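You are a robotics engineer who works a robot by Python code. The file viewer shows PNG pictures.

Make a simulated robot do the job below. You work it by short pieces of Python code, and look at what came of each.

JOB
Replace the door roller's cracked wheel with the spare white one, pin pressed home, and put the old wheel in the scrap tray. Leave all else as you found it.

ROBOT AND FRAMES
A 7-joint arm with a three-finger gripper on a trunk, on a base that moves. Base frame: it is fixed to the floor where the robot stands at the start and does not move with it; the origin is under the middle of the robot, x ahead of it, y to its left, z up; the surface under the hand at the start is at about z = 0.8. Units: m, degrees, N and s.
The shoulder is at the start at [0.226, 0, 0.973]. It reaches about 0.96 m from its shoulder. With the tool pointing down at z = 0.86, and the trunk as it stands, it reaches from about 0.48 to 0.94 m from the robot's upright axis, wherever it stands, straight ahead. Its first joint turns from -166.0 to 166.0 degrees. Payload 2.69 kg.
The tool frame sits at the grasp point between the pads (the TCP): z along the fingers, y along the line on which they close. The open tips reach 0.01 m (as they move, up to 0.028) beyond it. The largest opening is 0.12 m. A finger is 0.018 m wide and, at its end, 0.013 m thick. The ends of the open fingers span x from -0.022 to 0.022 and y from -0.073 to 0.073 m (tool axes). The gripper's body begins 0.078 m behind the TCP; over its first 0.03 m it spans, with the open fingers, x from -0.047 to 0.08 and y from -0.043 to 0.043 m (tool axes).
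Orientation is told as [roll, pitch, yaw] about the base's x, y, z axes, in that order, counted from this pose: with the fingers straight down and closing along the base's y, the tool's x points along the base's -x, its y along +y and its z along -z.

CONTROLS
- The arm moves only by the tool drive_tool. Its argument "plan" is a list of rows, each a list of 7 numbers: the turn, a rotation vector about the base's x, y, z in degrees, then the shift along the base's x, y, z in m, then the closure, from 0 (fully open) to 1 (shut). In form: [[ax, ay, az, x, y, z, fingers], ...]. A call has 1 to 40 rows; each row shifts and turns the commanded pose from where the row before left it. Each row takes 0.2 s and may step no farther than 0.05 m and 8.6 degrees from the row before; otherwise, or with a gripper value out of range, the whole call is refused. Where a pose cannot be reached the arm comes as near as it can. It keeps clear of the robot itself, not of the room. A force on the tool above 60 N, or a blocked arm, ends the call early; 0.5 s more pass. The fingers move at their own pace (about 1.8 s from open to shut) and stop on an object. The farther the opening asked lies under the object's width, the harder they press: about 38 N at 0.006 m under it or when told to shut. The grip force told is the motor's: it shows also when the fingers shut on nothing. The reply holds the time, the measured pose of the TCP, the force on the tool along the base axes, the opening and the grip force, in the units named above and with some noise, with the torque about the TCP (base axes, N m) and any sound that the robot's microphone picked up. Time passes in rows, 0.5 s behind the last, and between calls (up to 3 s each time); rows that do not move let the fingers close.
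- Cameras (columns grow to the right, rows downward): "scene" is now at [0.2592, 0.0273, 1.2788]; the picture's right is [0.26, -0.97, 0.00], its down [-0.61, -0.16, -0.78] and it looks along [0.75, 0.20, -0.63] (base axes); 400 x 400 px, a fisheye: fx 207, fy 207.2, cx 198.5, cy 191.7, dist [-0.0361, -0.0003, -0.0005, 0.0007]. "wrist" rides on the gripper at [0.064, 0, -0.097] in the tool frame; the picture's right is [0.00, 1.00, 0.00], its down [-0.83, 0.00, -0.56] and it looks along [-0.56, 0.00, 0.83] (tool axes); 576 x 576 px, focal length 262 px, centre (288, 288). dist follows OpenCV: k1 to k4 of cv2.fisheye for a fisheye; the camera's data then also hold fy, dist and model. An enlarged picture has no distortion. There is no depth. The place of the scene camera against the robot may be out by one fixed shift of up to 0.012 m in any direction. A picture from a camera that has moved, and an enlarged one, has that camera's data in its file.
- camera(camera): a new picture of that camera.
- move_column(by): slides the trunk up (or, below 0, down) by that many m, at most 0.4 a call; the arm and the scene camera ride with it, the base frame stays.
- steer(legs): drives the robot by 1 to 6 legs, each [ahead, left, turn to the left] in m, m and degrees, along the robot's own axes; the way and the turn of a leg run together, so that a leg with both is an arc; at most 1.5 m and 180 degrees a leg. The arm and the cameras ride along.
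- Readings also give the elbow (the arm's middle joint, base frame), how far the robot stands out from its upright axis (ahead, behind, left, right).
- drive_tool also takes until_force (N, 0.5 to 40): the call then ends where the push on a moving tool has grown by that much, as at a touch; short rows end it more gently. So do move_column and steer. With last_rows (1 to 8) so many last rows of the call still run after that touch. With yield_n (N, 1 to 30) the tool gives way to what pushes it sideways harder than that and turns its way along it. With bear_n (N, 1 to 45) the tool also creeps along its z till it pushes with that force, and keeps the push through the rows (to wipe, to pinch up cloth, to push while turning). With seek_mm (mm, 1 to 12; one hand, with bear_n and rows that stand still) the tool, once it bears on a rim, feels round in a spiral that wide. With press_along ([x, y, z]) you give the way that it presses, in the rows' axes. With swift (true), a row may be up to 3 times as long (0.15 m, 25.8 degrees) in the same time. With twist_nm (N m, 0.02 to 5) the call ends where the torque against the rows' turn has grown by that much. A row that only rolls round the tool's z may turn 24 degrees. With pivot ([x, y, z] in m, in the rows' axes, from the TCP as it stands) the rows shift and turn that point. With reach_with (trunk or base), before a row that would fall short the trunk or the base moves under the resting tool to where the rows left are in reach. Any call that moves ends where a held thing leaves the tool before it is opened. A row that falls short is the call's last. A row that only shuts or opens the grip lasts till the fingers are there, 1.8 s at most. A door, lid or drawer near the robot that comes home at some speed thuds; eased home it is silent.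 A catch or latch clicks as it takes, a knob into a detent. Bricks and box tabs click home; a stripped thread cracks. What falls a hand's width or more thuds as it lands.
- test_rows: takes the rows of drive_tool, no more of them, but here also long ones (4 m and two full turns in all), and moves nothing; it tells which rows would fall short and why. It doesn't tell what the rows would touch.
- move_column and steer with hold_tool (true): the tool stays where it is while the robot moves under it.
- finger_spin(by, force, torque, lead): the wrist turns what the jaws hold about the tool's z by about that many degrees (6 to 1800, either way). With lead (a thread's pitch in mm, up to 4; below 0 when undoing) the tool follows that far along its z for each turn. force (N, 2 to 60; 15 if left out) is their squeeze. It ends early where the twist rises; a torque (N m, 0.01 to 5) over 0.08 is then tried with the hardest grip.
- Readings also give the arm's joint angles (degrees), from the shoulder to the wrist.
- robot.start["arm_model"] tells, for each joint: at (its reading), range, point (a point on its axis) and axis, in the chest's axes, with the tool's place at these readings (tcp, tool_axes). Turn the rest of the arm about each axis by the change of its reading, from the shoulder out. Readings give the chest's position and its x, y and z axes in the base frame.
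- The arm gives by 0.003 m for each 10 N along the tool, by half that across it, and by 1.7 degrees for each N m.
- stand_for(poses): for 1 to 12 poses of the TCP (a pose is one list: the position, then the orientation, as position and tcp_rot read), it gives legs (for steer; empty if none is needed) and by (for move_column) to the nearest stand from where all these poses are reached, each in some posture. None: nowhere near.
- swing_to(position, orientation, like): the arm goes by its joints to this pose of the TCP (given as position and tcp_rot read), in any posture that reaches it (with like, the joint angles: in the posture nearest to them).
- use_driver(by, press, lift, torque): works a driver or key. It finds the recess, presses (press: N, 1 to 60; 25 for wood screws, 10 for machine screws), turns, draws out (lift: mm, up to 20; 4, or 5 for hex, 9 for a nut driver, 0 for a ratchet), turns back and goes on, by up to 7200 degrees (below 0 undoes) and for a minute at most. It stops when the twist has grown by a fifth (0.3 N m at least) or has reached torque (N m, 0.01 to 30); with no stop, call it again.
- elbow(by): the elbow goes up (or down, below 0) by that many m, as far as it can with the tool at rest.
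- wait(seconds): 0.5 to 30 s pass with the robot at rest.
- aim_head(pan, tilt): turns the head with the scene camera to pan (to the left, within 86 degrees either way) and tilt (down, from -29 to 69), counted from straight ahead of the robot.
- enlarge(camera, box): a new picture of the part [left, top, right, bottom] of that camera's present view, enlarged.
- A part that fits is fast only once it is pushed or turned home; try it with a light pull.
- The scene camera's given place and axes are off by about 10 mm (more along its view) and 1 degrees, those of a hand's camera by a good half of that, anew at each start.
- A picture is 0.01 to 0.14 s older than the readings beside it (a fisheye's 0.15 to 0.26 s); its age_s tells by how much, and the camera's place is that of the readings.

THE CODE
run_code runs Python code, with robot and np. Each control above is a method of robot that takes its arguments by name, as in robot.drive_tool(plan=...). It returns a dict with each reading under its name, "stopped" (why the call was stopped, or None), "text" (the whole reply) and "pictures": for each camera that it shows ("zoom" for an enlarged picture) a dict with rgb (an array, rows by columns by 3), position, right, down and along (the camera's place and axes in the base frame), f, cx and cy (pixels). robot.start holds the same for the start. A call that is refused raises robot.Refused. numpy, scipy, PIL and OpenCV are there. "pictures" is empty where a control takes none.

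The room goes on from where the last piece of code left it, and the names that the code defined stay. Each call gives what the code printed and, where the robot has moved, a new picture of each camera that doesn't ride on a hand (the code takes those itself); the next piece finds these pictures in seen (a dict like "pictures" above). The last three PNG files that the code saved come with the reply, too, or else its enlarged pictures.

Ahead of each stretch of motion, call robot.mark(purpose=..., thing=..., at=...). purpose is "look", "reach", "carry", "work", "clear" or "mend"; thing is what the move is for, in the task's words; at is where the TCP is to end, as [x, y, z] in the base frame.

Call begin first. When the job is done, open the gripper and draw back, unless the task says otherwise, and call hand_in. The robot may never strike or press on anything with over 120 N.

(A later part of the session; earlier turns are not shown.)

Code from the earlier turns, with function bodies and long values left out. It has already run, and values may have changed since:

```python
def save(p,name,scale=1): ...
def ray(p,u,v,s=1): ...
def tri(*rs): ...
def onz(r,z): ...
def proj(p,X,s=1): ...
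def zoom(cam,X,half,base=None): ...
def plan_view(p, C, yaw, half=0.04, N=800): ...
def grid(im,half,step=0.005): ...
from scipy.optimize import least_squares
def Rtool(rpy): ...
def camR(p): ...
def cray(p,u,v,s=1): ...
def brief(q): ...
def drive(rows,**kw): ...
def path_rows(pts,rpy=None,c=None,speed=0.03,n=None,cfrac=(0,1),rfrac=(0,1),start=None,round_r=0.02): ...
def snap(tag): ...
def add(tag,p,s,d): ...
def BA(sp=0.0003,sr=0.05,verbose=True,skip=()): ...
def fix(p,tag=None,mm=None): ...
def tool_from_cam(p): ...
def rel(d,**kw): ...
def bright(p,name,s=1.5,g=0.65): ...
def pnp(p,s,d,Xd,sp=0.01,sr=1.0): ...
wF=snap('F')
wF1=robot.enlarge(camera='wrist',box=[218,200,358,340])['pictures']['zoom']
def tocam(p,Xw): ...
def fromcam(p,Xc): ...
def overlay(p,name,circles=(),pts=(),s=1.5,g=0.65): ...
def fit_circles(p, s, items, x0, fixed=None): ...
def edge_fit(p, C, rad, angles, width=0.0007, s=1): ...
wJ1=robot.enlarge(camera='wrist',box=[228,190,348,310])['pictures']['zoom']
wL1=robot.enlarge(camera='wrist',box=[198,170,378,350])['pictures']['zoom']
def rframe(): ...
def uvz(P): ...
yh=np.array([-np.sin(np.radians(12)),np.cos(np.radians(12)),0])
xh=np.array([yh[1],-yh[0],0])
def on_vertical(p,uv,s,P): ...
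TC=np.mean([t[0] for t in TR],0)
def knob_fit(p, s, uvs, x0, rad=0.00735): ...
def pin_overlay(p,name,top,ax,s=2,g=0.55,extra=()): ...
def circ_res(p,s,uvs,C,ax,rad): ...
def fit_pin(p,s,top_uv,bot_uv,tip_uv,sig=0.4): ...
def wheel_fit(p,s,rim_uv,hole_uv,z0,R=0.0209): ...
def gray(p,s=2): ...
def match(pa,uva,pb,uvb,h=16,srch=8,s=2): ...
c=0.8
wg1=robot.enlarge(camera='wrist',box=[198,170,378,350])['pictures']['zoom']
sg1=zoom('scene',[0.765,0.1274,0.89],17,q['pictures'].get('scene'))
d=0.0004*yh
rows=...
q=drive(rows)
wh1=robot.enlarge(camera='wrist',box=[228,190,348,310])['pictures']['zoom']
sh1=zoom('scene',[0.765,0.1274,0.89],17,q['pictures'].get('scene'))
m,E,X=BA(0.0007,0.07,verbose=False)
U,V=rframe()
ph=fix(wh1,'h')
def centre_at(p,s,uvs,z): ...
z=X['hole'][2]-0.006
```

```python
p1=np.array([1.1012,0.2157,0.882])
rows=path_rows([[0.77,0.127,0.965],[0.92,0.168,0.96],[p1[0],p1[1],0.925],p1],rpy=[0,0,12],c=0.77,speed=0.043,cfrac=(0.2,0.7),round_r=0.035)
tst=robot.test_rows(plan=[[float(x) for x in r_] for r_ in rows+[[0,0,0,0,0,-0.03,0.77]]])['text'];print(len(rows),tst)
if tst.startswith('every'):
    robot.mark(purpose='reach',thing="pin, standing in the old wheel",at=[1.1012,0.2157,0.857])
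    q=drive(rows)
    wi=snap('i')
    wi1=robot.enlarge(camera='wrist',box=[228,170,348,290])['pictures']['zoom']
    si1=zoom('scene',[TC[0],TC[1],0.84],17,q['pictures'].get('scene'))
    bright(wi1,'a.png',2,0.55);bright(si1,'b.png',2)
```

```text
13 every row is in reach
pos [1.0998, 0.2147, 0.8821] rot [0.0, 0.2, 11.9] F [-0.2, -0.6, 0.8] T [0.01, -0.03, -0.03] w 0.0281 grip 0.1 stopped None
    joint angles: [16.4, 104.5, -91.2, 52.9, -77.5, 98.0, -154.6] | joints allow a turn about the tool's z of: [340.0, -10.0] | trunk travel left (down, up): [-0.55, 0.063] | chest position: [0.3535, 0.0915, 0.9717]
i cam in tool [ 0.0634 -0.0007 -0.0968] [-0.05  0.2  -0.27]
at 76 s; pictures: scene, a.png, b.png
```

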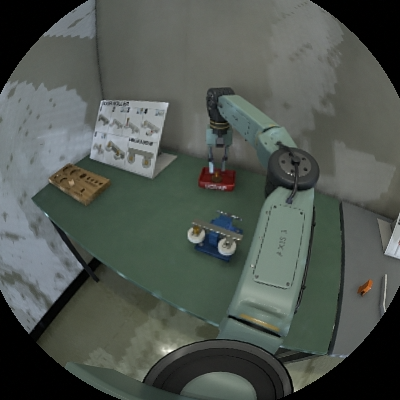

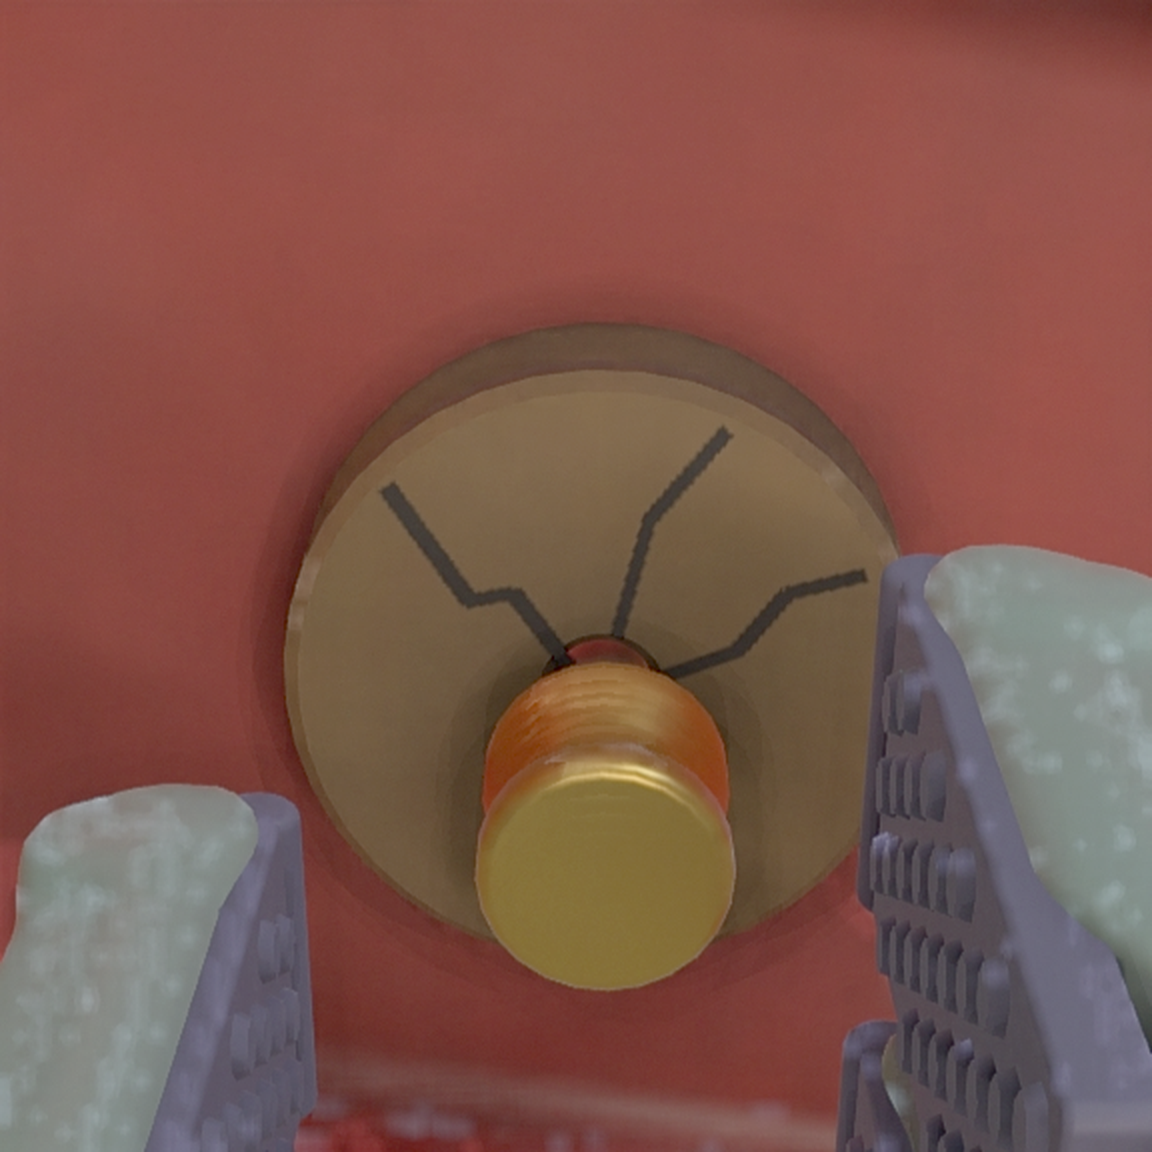

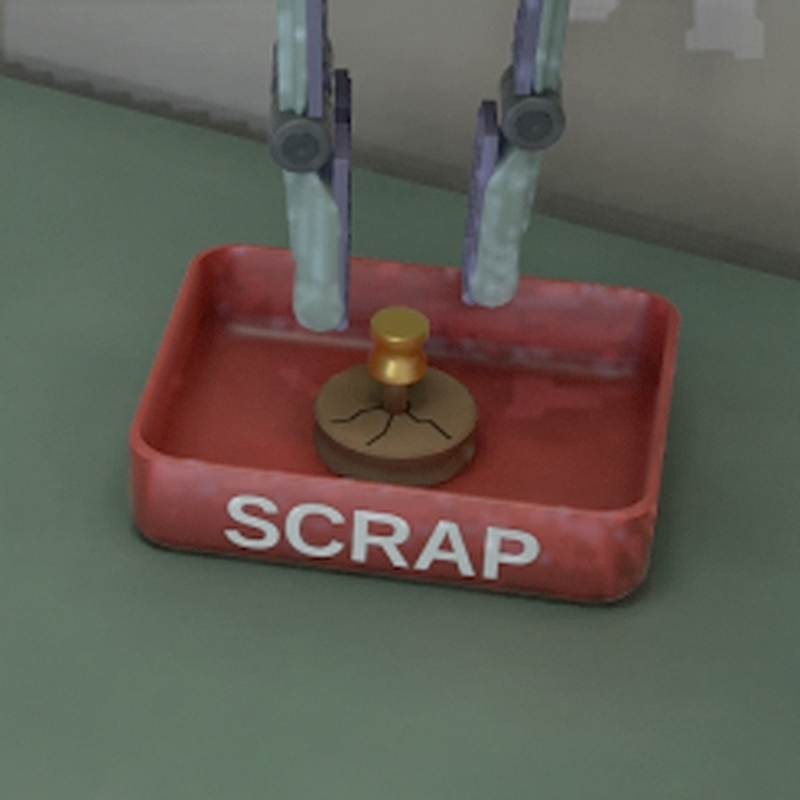

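```python
pF=fix(wF1,'F');PINc_top=tocam(pF,X['pin_top']);PINc_ax=camR(pF).T@np.array([0,0,-1.])
pJ=fix(wJ1)
WJ=wheel_fit(pJ,1.5,[(169,455),(180,395),(215,338),(270,277),(350,233),(440,221),(520,231),(585,263)],None,0.823)
print('pin top over wheel top (J)',(fromcam(pJ,PINc_top)-WJ).round(4))
pi_=fix(wi1)
Wi=wheel_fit(pi_,2,[(284,660),(298,575),(360,475),(470,396),(603,369),(730,394),(830,465),(890,552),(305,760),(370,868),(470,935),(740,935),(830,875)],None,0.826)
dz=(fromcam(pJ,PINc_top)-WJ)[2]
arc=[(476,870),(487,920),(520,962),(565,985),(606,990),(650,984),(695,958),(726,915),(735,870)]
print('top flange at that height',end=' ')
P=np.array([onz(ray(pi_,*uv,2),Wi[2]+dz-0.0008) for uv in arc])
so=least_squares(lambda x:np.linalg.norm(P[:,:2]-x[:2],axis=1)-x[2],[*P[:,:2].mean(0),0.007],x_scale=0.001);print(so.x.round(4))
top=np.array([*so.x[:2],Wi[2]+dz]);print('lean',(top-Wi).round(4),'shift',(top-fromcam(pi_,PINc_top)).round(4))
pin_overlay(pi_,'a.png',top,[0,0,-1])
```

```text
wheel [ 0.8425 -0.1549  0.818 ] res 3.4
pin top over wheel top (J) [-0.0012 -0.0003  0.0292]
wheel [1.1066 0.2136 0.8267] res 3.2
top flange at that height [1.1049 0.2135 0.0072]
lean [-0.0017 -0.0002  0.0292] shift [-0.      0.001  -0.0223]
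at 76 s; pictures: a.png
```

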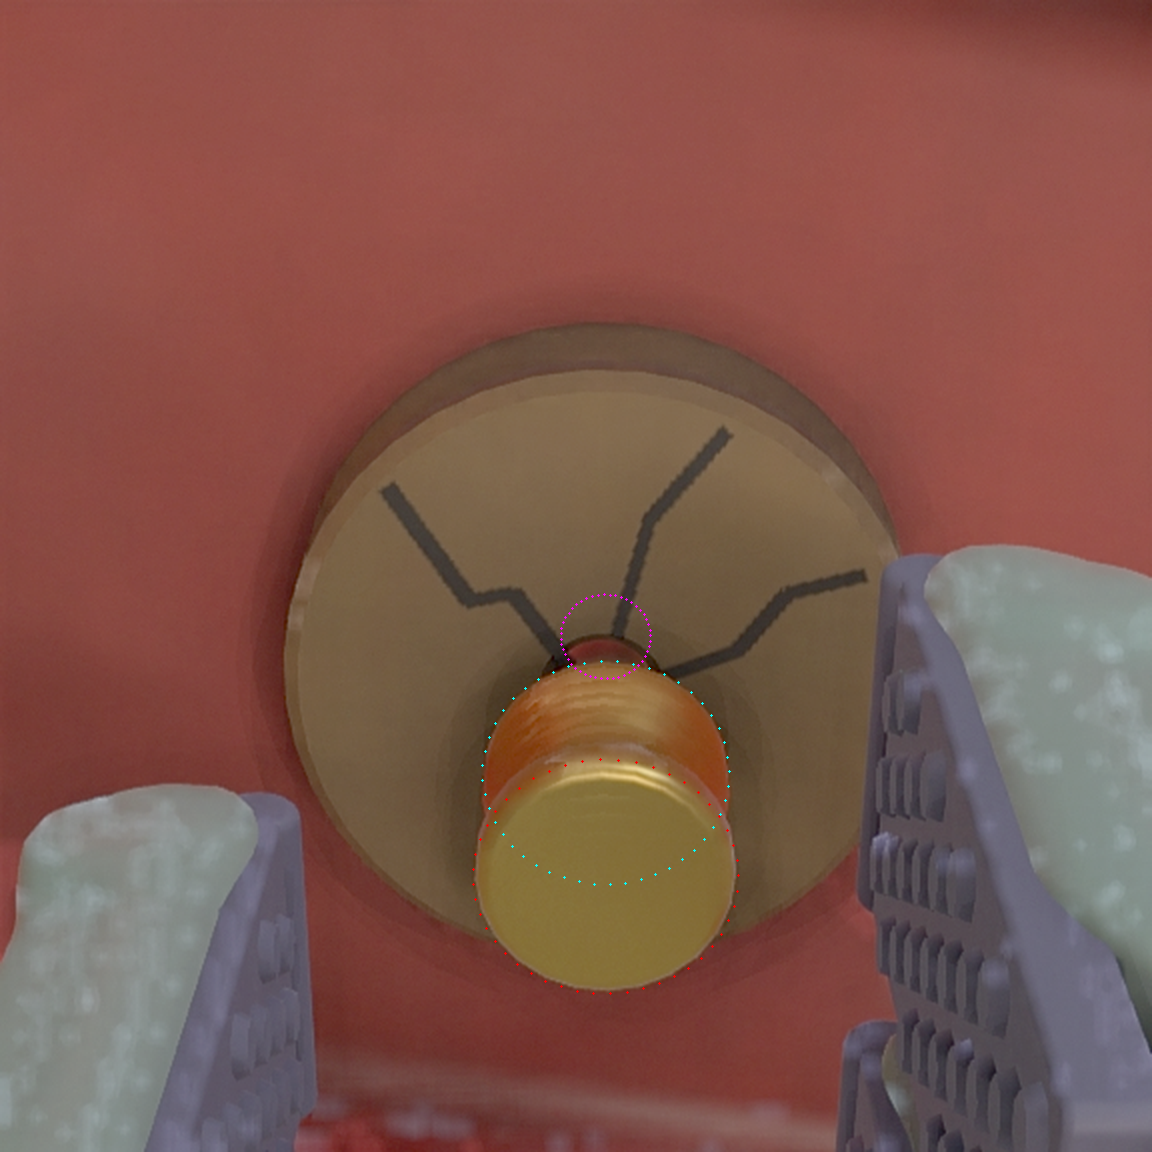

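```python
rows=rel([[0.0018,0.0014,-0.012],[0.0018,0.0014,-0.0258]],c=0.81,n=4)
q=drive(rows)
wj=snap('j')
wj1=robot.enlarge(camera='wrist',box=[228,190,348,310])['pictures']['zoom']
pj=fix(wj1)
pin_overlay(pj,'a.png',fromcam(pj,PINc_top),camR(pj)@PINc_ax)
```

```text
pos [1.1022, 0.2188, 0.8563] rot [0.2, 0.2, 12.2] F [0.7, 0.5, -0.8] T [-0.02, -0.02, 0.01] w 0.0233 grip 0.0 stopped None
    joint angles: [16.3, 102.6, -92.1, 53.6, -78.5, 95.9, -154.5] | joints allow a turn about the tool's z of: [330.0, -10.0] | trunk travel left (down, up): [-0.55, 0.063] | chest position: [0.3535, 0.0916, 0.9717]
j cam in tool [ 0.0638 -0.0015 -0.0978] [ 0.19  0.14 -0.23]
at 77 s; pictures: scene, a.png
```

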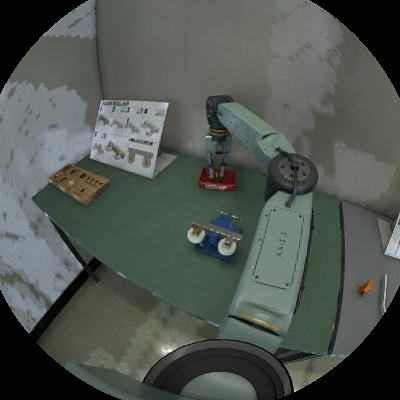

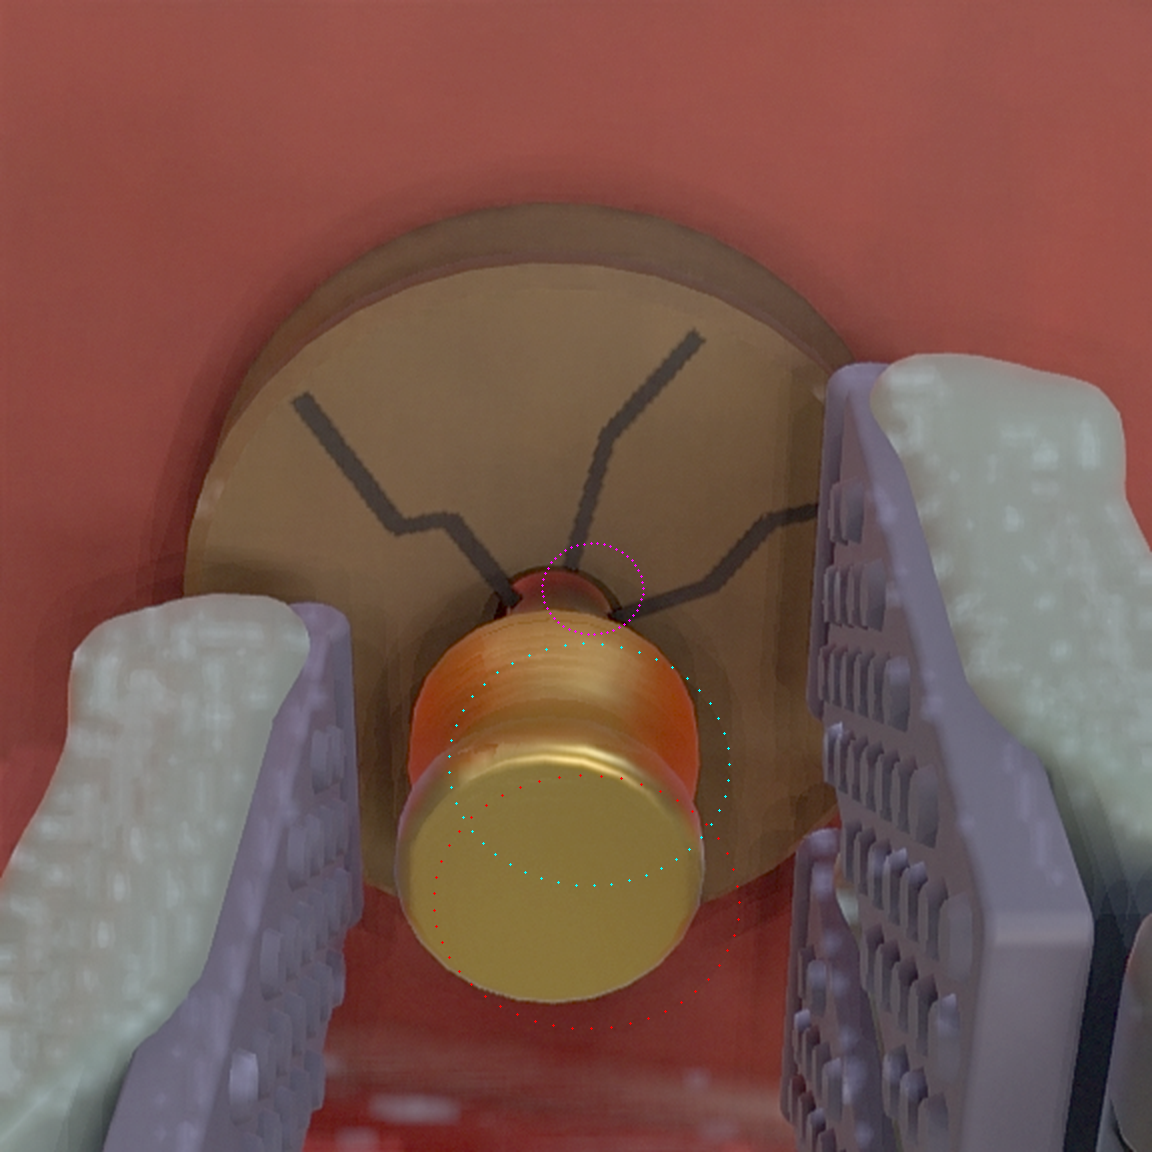

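```python
d=-0.0018*xh-0.0016*yh
q=drive([[0,0,0,d[0],d[1],0.0002,0.81],[0,0,0,0,0,0,0.81],[0,0,0,0,0,0,1],[0,0,0,0,0,0,1],[0,0,0,0,0,0,1]])
wk=snap('k')
wk1=robot.enlarge(camera='wrist',box=[228,190,348,310])['pictures']['zoom']
pk=fix(wk1)
pin_overlay(pk,'a.png',fromcam(pk,PINc_top),camR(pk)@PINc_ax)
```

```text
pos [1.1021, 0.2164, 0.8557] rot [0.2, 0.2, 12.2] F [-1.4, 0.8, 0.0] T [-0.03, 0.01, -0.03] w 0.014 grip 38.1 stopped None
    mean force: [0.15, 0.1, 0.16] | joint angles: [16.9, 102.6, -92.0, 54.5, -78.5, 95.8, -154.2] | joints allow a turn about the tool's z of: [330.0, -10.0] | trunk travel left (down, up): [-0.55, 0.063] | chest position: [0.3535, 0.0916, 0.9717]
k cam in tool [ 0.065  -0.0017 -0.0959] [ 0.08  0.22 -0.38]
at 79 s; pictures: scene, a.png
```

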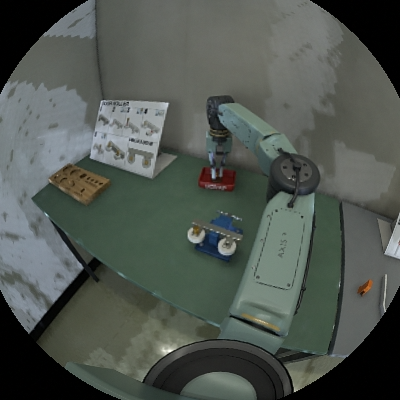

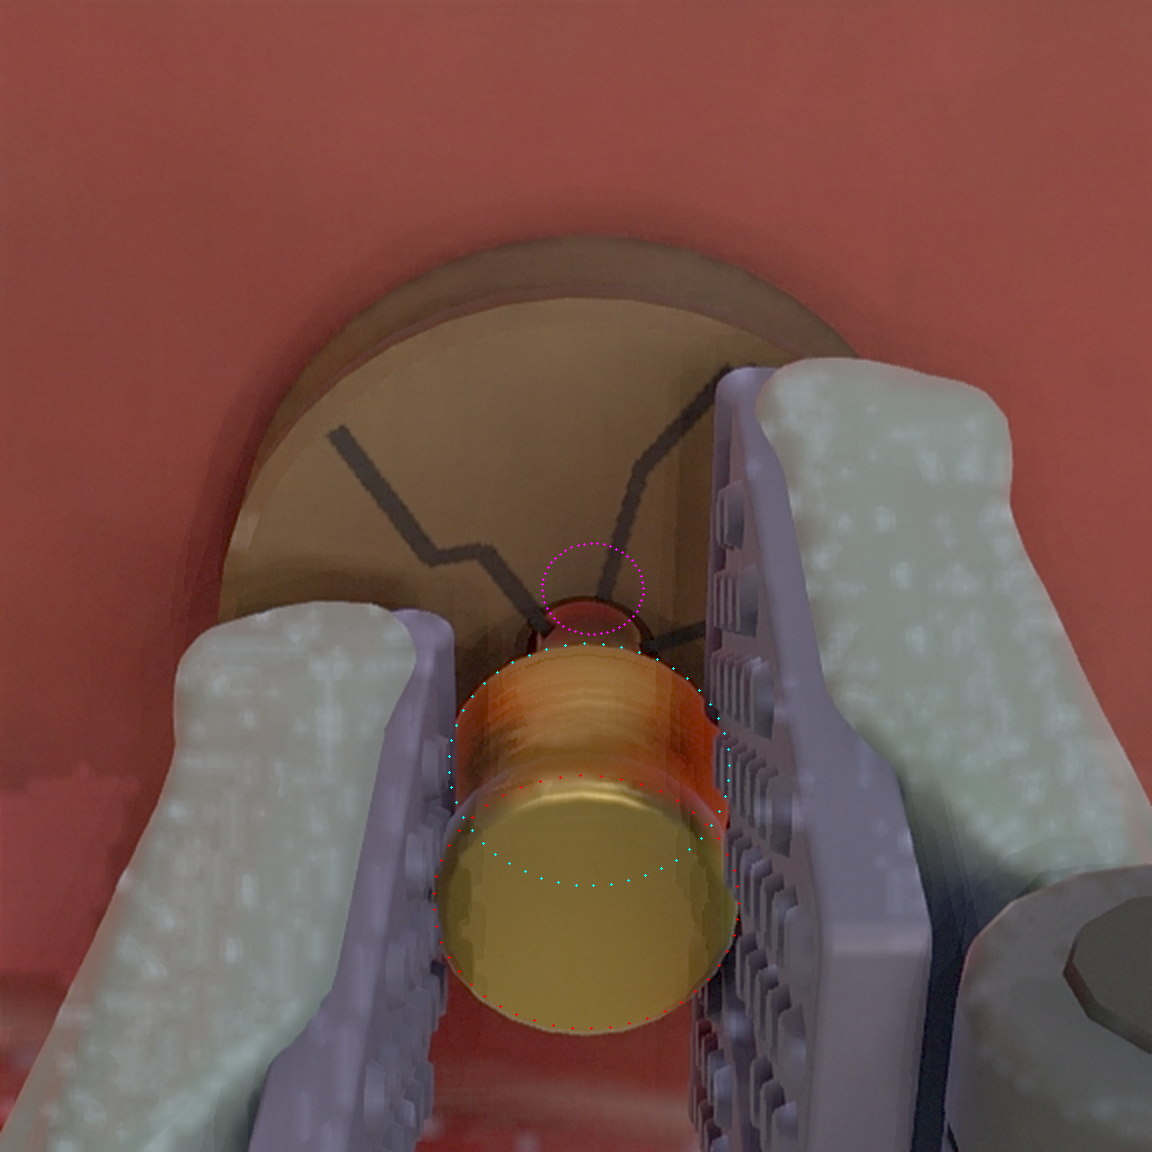

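```python
robot.mark(purpose='carry',thing="pin to the fork's hole",at=[0.7657,0.1264,0.945])
q=drive([[0,0,0,0,0,dz,1] for dz in (0.003,0.005,0.007,0.009,0.008)])
wl=snap('l')
wl1=robot.enlarge(camera='wrist',box=[240,210,336,306])['pictures']['zoom']
pl=fix(wl1)
pin_overlay(pl,'a.png',fromcam(pl,PINc_top),camR(pl)@PINc_ax)
sl1=zoom('scene',[TC[0],TC[1],0.85],17,q['pictures'].get('scene'));bright(sl1,'b.png',2)
```

```text
pos [1.1004, 0.2169, 0.8894] rot [0.2, 0.1, 12.2] F [1.2, -0.2, -0.5] T [0.02, 0.02, -0.01] w 0.014 grip 38.1 stopped None
    joint angles: [16.0, 105.0, -90.8, 52.2, -77.4, 98.6, -155.2] | joints allow a turn about the tool's z of: [340.0, -10.0] | trunk travel left (down, up): [-0.55, 0.063] | chest position: [0.3535, 0.0916, 0.9717]
l cam in tool [ 0.0639 -0.0025 -0.096 ] [ 0.1   0.17 -0.32]
at 81 s; pictures: scene, a.png, b.png
```

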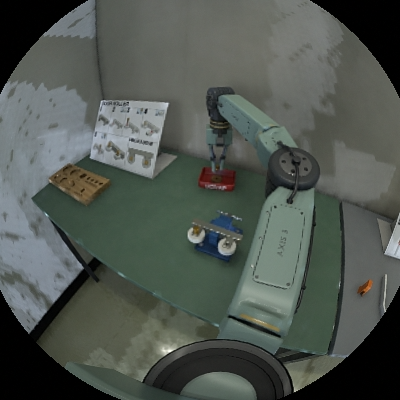

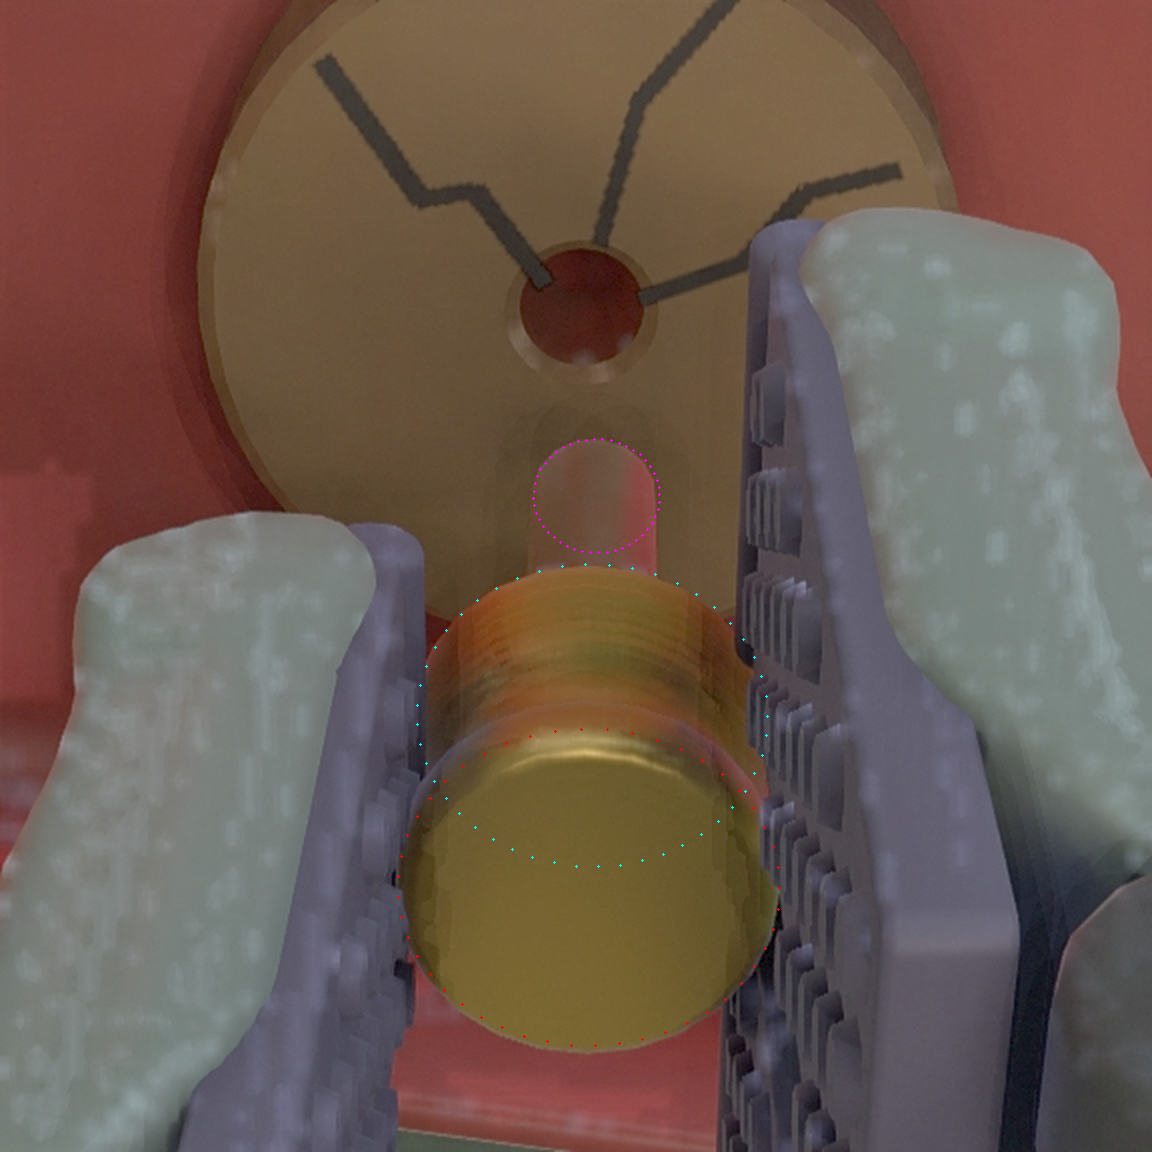

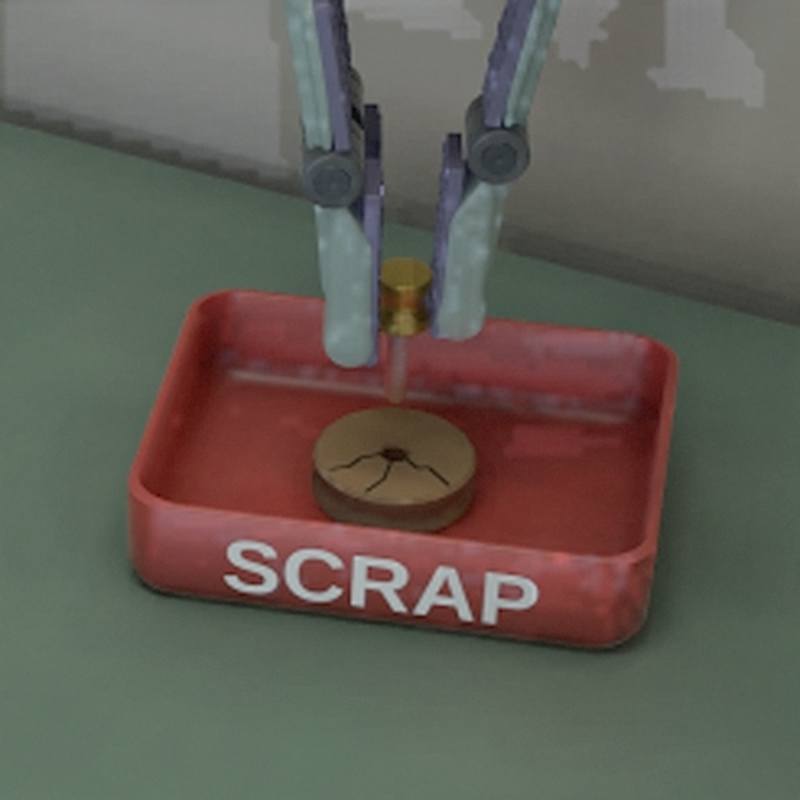

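```python
p1=np.array([0.7655,0.1262,0.946])
rows=path_rows([[1.095,0.215,0.945],[0.92,0.168,0.978],[p1[0],p1[1],0.978],p1],rpy=[-0.2,-0.1,12.1],speed=0.038,round_r=0.03)
tst=robot.test_rows(plan=[[float(x) for x in r_] for r_ in rows+[[0,0,0,0,0,-0.035,1]]])['text'];print(len(rows),tst)
if tst.startswith('every'):
    q=drive(rows)
    wm=snap('m');print(tool_from_cam(wm),tool_from_cam(wF))
    wm1=robot.enlarge(camera='wrist',box=[228,180,348,300])['pictures']['zoom']
    sm1=zoom('scene',[0.765,0.1274,0.90],17,q['pictures'].get('scene'))
    bright(wm1,'a.png',2);bright(sm1,'b.png',2)
```

```text
15 every row is in reach
pos [0.7658, 0.1255, 0.9459] rot [-0.1, 0.2, 12.2] F [0.5, 0.2, -0.3] T [0.01, -0.02, -0.05] w 0.014 grip 37.4 stopped None
    joint angles: [66.2, 111.5, -62.2, 128.4, -55.9, 96.7, -122.5] | joints allow a turn about the tool's z of: [30.0, -60.0] | trunk travel left (down, up): [-0.55, 0.063] | chest position: [0.3519, 0.0918, 0.9729]
m cam in tool [ 0.0661 -0.0016 -0.0942] [-0.01  0.31 -0.32]
(array([0.76346203, 0.12374295, 0.94273268]), array([-0.08796936,  0.51146249, 12.52246247])) (array([0.7657161 , 0.1250951 , 0.91339426]), array([-2.28106489e-01,  5.82925515e-03,  1.22456129e+01]))
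at 84 s; pictures: scene, a.png, b.png
```

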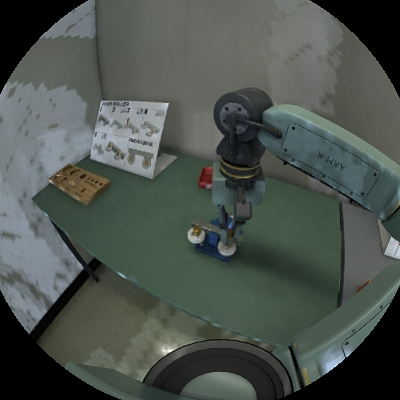

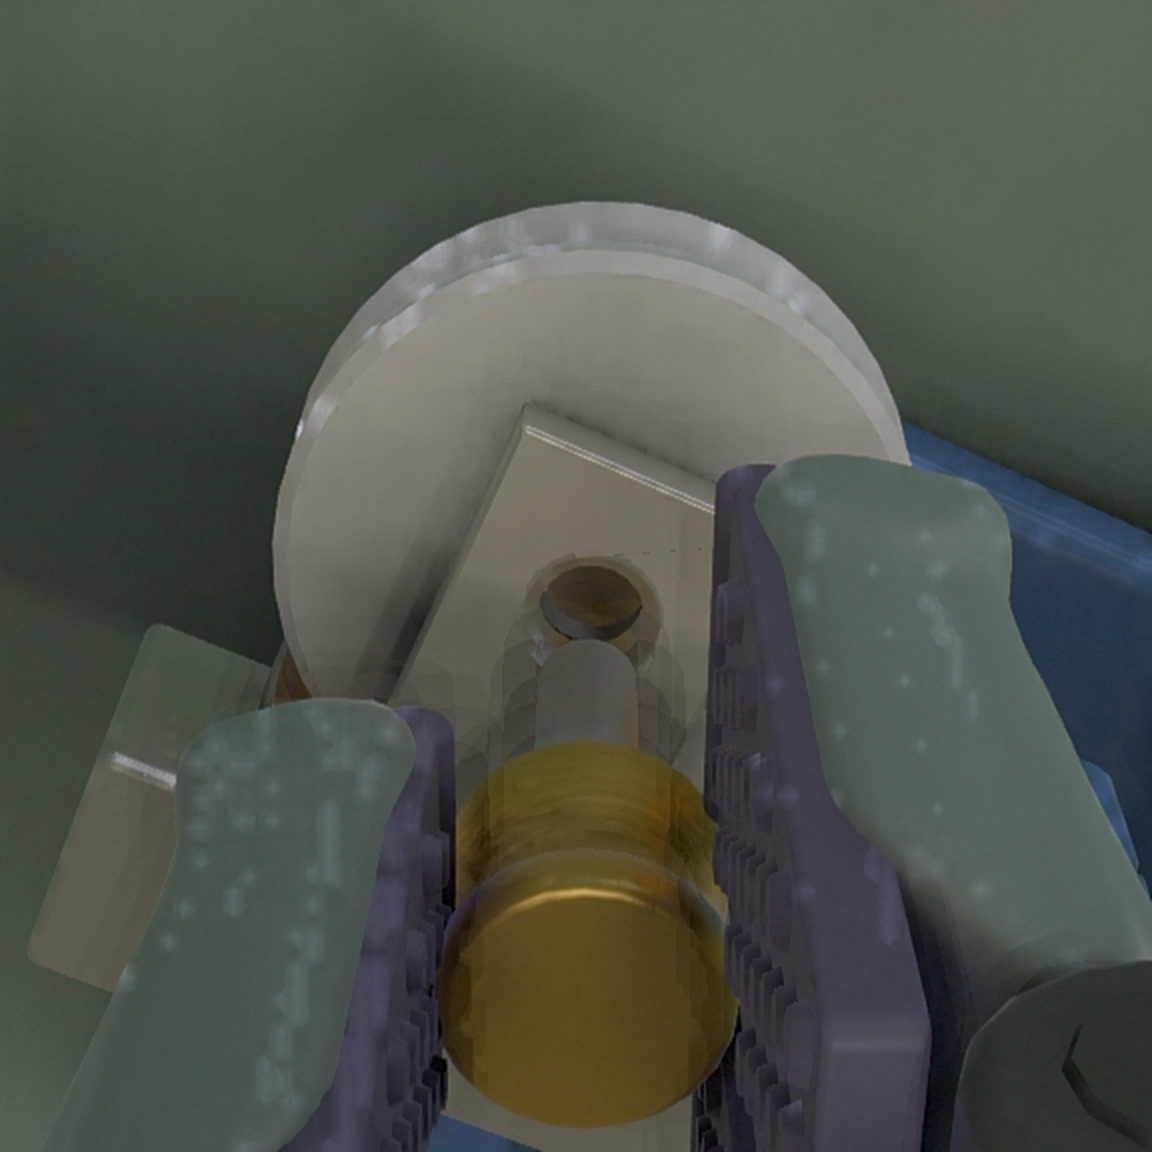

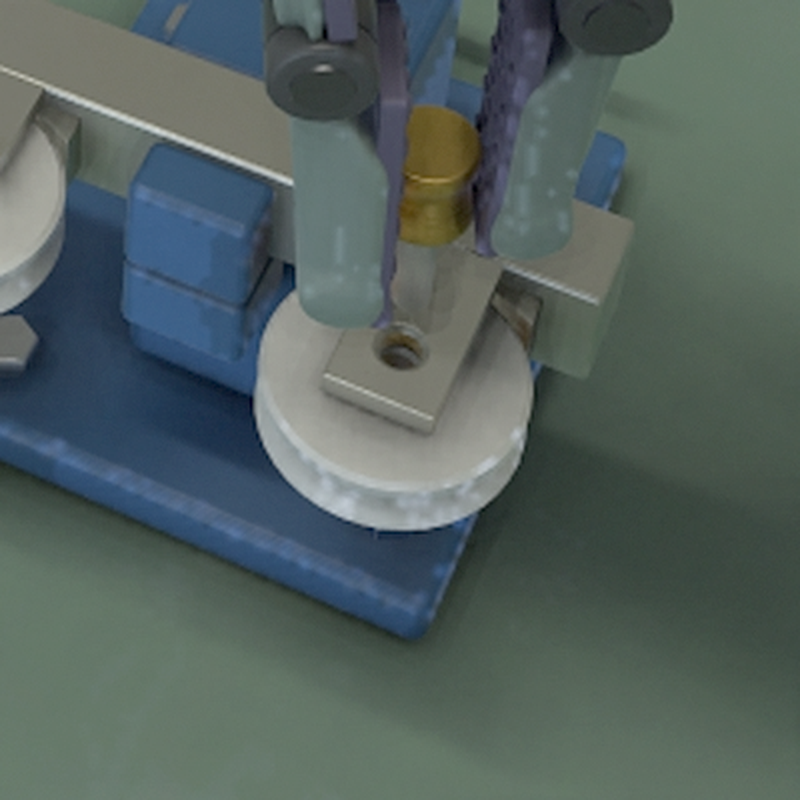

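```python
add('m',wm1,2,{'fork_c1':(522,428),'hole':(591,615),'bar_FR':(110,759),'bar_BR':(27,958)})
m,E,X=BA(0.001,0.07,verbose=False);U,V=rframe()
pF=fix(wF1,'F');PINc_top=tocam(pF,X['pin_top']);PINc_ax=camR(pF).T@np.array([0,0,-1.])
pm=fix(wm1,'m')
t,a=fit_pin(pm,2,[(439,1000),(452,1050),(490,1097),(540,1121),(587,1127),(640,1120),(695,1087),(728,1040)],[(460,815),(490,778),(540,750),(590,742),(645,751),(695,782)],[(538,685),(548,660),(566,645),(589,640),(612,646),(630,664)])
tip=t+a*0.036
print('axis',np.degrees(a[:2]).round(2),'hole - tip',(X['hole']-tip).round(4),'hole - top',(X['hole']-t).round(4),'E',E['m'].round(4))
print('spare',centre_at(pm,2,[(273,550),(285,460),(340,365),(460,277),(597,250),(720,272),(830,343),(895,432),(285,640),(308,692)],X['hole'][2]-0.006))
pin_overlay(pm,'a.png',t,a,extra=[(X['hole'],0.0043,(0,255,0))])
HELD=(tocam(pm,t),camR(pm).T@a)
```

```text
pin shift in hand mm [ 0.2  0.2 -0.2] tilt deg [ 0.3 -0.7] res 2.3
axis [-0.16 -0.61] hole - tip [-0.0008 -0.0001 -0.0068] hole - top [-0.0009 -0.0005 -0.0428] E [ 0.0008  0.0005  0.0006  0.0001 -0.0003  0.0001]
spare (array([ 0.2, -0.3, -6. ]), np.float64(20.77), np.float64(0.12))
at 84 s; pictures: a.png
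```

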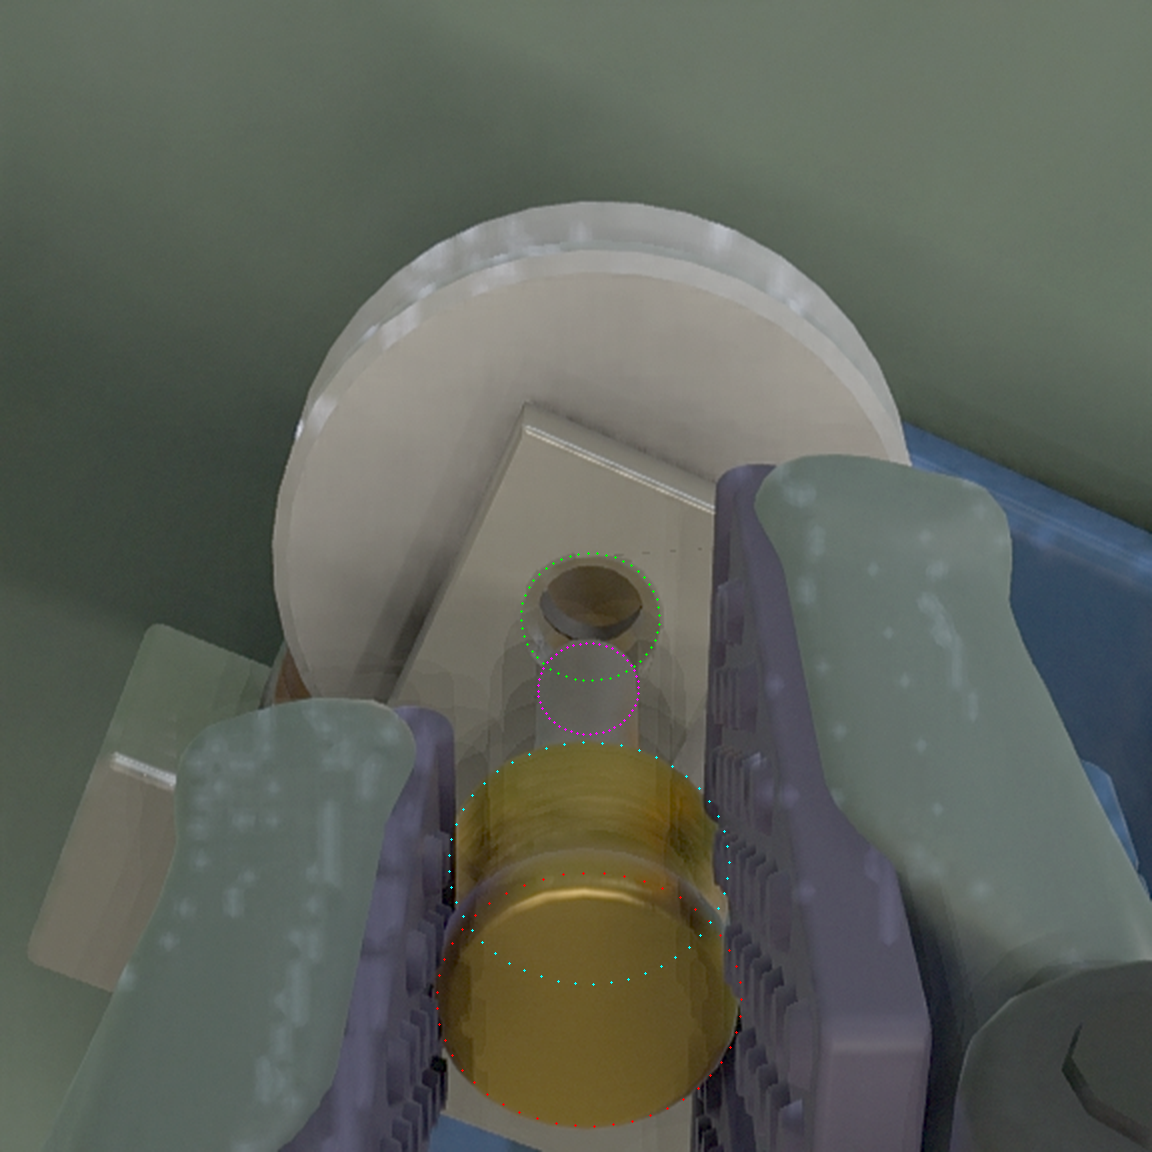

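```python
robot.mark(purpose='work',thing="pin: feed it through the fork and wheel and press it home",at=[0.7652,0.1252,0.9148])
rows=[[0.5,0,0,-0.0006,-0.0004,-0.003,1],[0,0,0,0,0,-0.003,1]]+[[0,0,0,0,0,-0.002,1]]*11
q=drive(rows,until_force=7)
wn=snap('n');print(tool_from_cam(wn))
wn1=robot.enlarge(camera='wrist',box=[218,200,358,340])['pictures']['zoom']
sn1=zoom('scene',[0.765,0.1274,0.90],17,q['pictures'].get('scene'))
bright(wn1,'a.png',1.5);bright(sn1,'b.png',2)
```

```text
pos [0.7651, 0.1253, 0.9215] rot [0.4, -0.4, 12.2] F [0.5, 0.6, -0.7] T [0.05, -0.02, -0.03] w 0.014 grip 37.7 stopped stopped in row 13: the force on the tool changed by as much as was asked; the commanded pose now lies on the row's line, as far along as the tool got
    joint angles: [66.7, 109.4, -64.4, 131.0, -58.7, 94.6, -122.0] | joints allow a turn about the tool's z of: [40.0, -60.0] | trunk travel left (down, up): [-0.551, 0.063] | chest position: [0.3519, 0.0918, 0.9728] | stopped in row 13: the force on the tool changed by as much as was asked; the commanded pose now lies on the row's line, as far along as the tool got
n cam in tool [ 0.065  -0.0023 -0.0976] [-0.01  0.17 -0.21]
(array([0.76424444, 0.12301224, 0.92186567]), array([ 0.40692036, -0.23492436, 12.4101072 ]))
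at 87 s; pictures: scene, a.png, b.png
```

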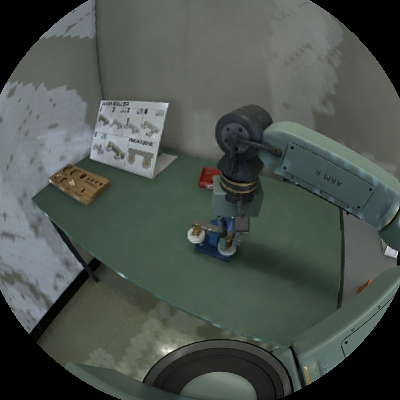

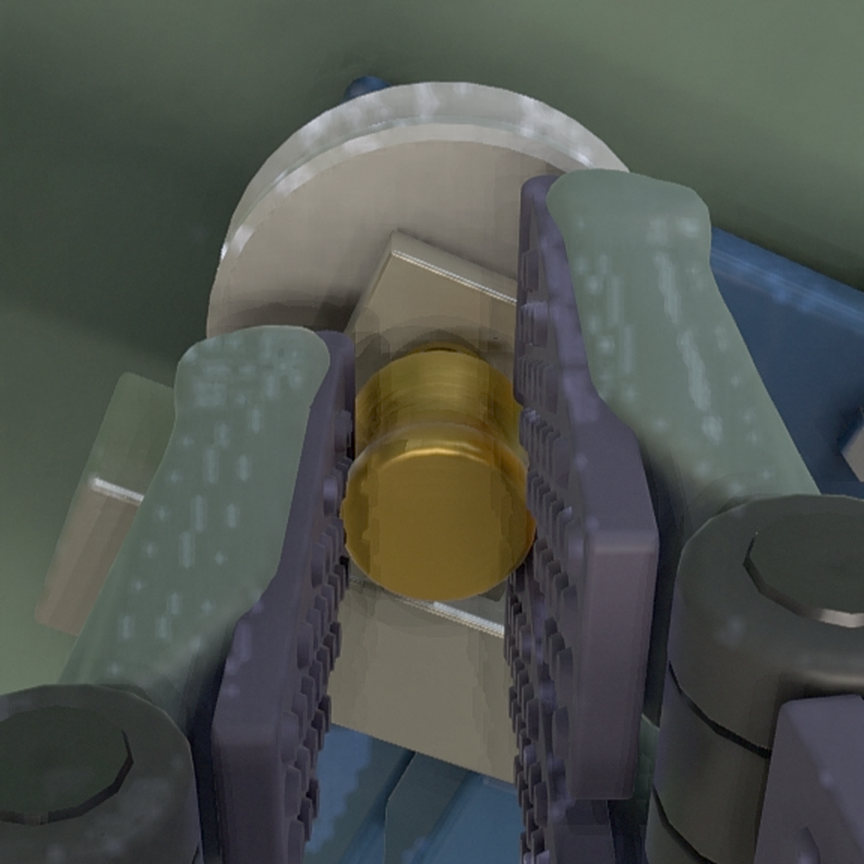

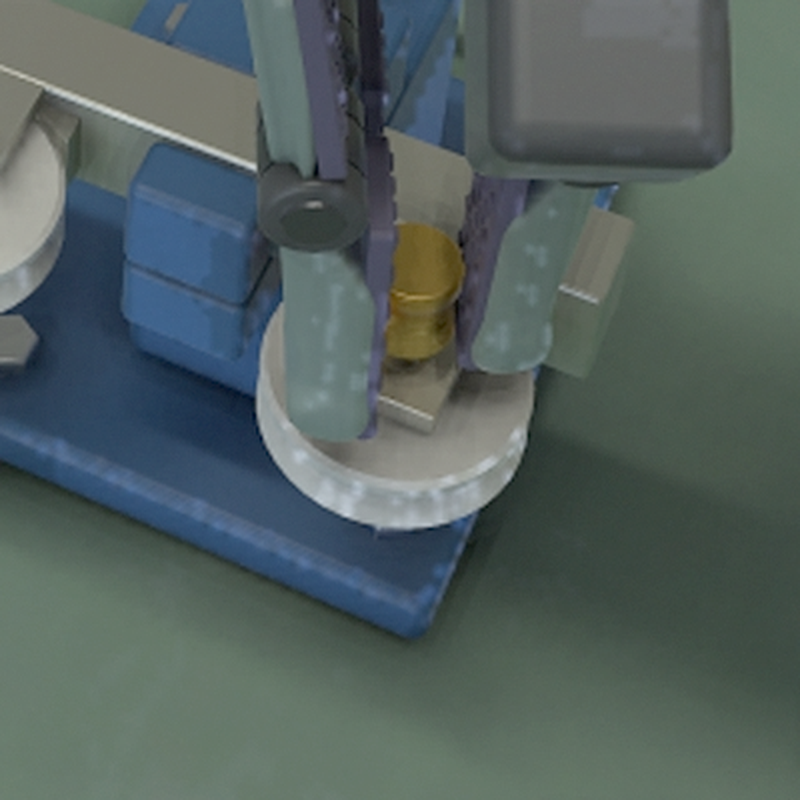

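```python
add('n',wn1,1.5,{'fork_c1':(391,252),'bar_FR':(91,484),'bar_BR':(35,620),'root2':(433,606)})
m,E,X=BA(0.001,0.07,verbose=False);U,V=rframe()
pn=fix(wn1,'n');pF=fix(wF1,'F');PINc_top=tocam(pF,X['pin_top']);PINc_ax=camR(pF).T@np.array([0,0,-1.])
t=fromcam(pn,HELD[0]);a=camR(pn)@HELD[1]
print('top',uvz(t),'home top',uvz(X['pin_top']),'axis',np.degrees(a[:2]).round(2),'tip',uvz(t+a*0.036))
pin_overlay(pn,'a.png',t,a,s=1.5,extra=[(X['hole'],0.0043,(0,255,0))])
```

```text
top [ 0.3  0.6 20.3] home top [ 0.2  0.5 12.9] axis [0.46 0.02] tip [  0.4   0.8 -15.7]
at 87 s; pictures: a.png
```

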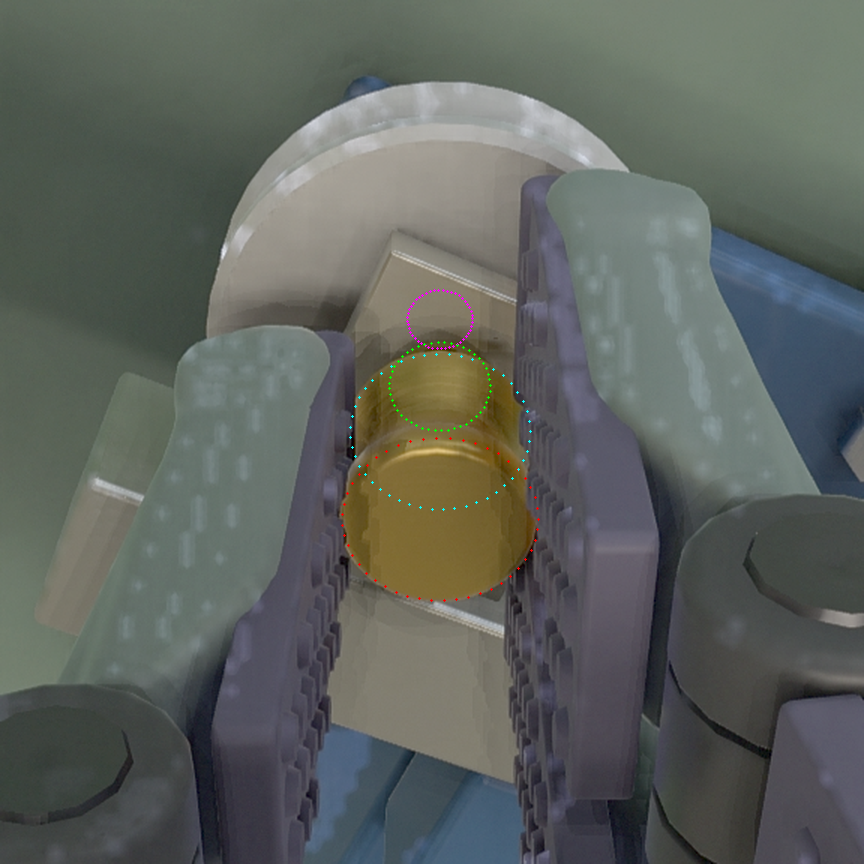

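```python
rows=[[0,0.3,0,-0.0001,0,-0.002,1]]+[[0,0,0,0,0,-0.002,1]]*2+[[0,0,0,0,0,-0.0015,1]]*9
q=drive(rows,until_force=30)
wo=snap('o');print(tool_from_cam(wo))
wo1=robot.enlarge(camera='wrist',box=[218,200,358,340])['pictures']['zoom']
so1=zoom('scene',[0.765,0.1274,0.90],17,q['pictures'].get('scene'))
bright(wo1,'a.png',1.5);bright(so1,'b.png',2)
```

```text
pos [0.7644, 0.125, 0.9155] rot [0.8, 0.0, 12.3] F [-4.2, 0.5, 3.6] T [0.04, 0.08, 0.02] w 0.0136 grip 37.4 stopped stopped in row 12: the force on the tool changed by as much as was asked; the commanded pose now lies on the row's line, as far along as the tool got
    joint angles: [66.4, 108.6, -65.4, 131.2, -59.4, 94.4, -122.0] | joints allow a turn about the tool's z of: [50.0, -60.0] | trunk travel left (down, up): [-0.551, 0.062] | chest position: [0.3516, 0.0919, 0.9727] | heard: snap | stopped in row 12: the force on the tool changed by as much as was asked; the commanded pose now lies on the row's line, as far along as the tool got
o cam in tool [ 0.0629 -0.0019 -0.0963] [ 0.14  0.23 -0.18]
(array([0.76546343, 0.1232404 , 0.9145494 ]), array([ 0.65934055,  0.23079991, 12.48442396]))
at 90 s; pictures: scene, a.png, b.png
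```

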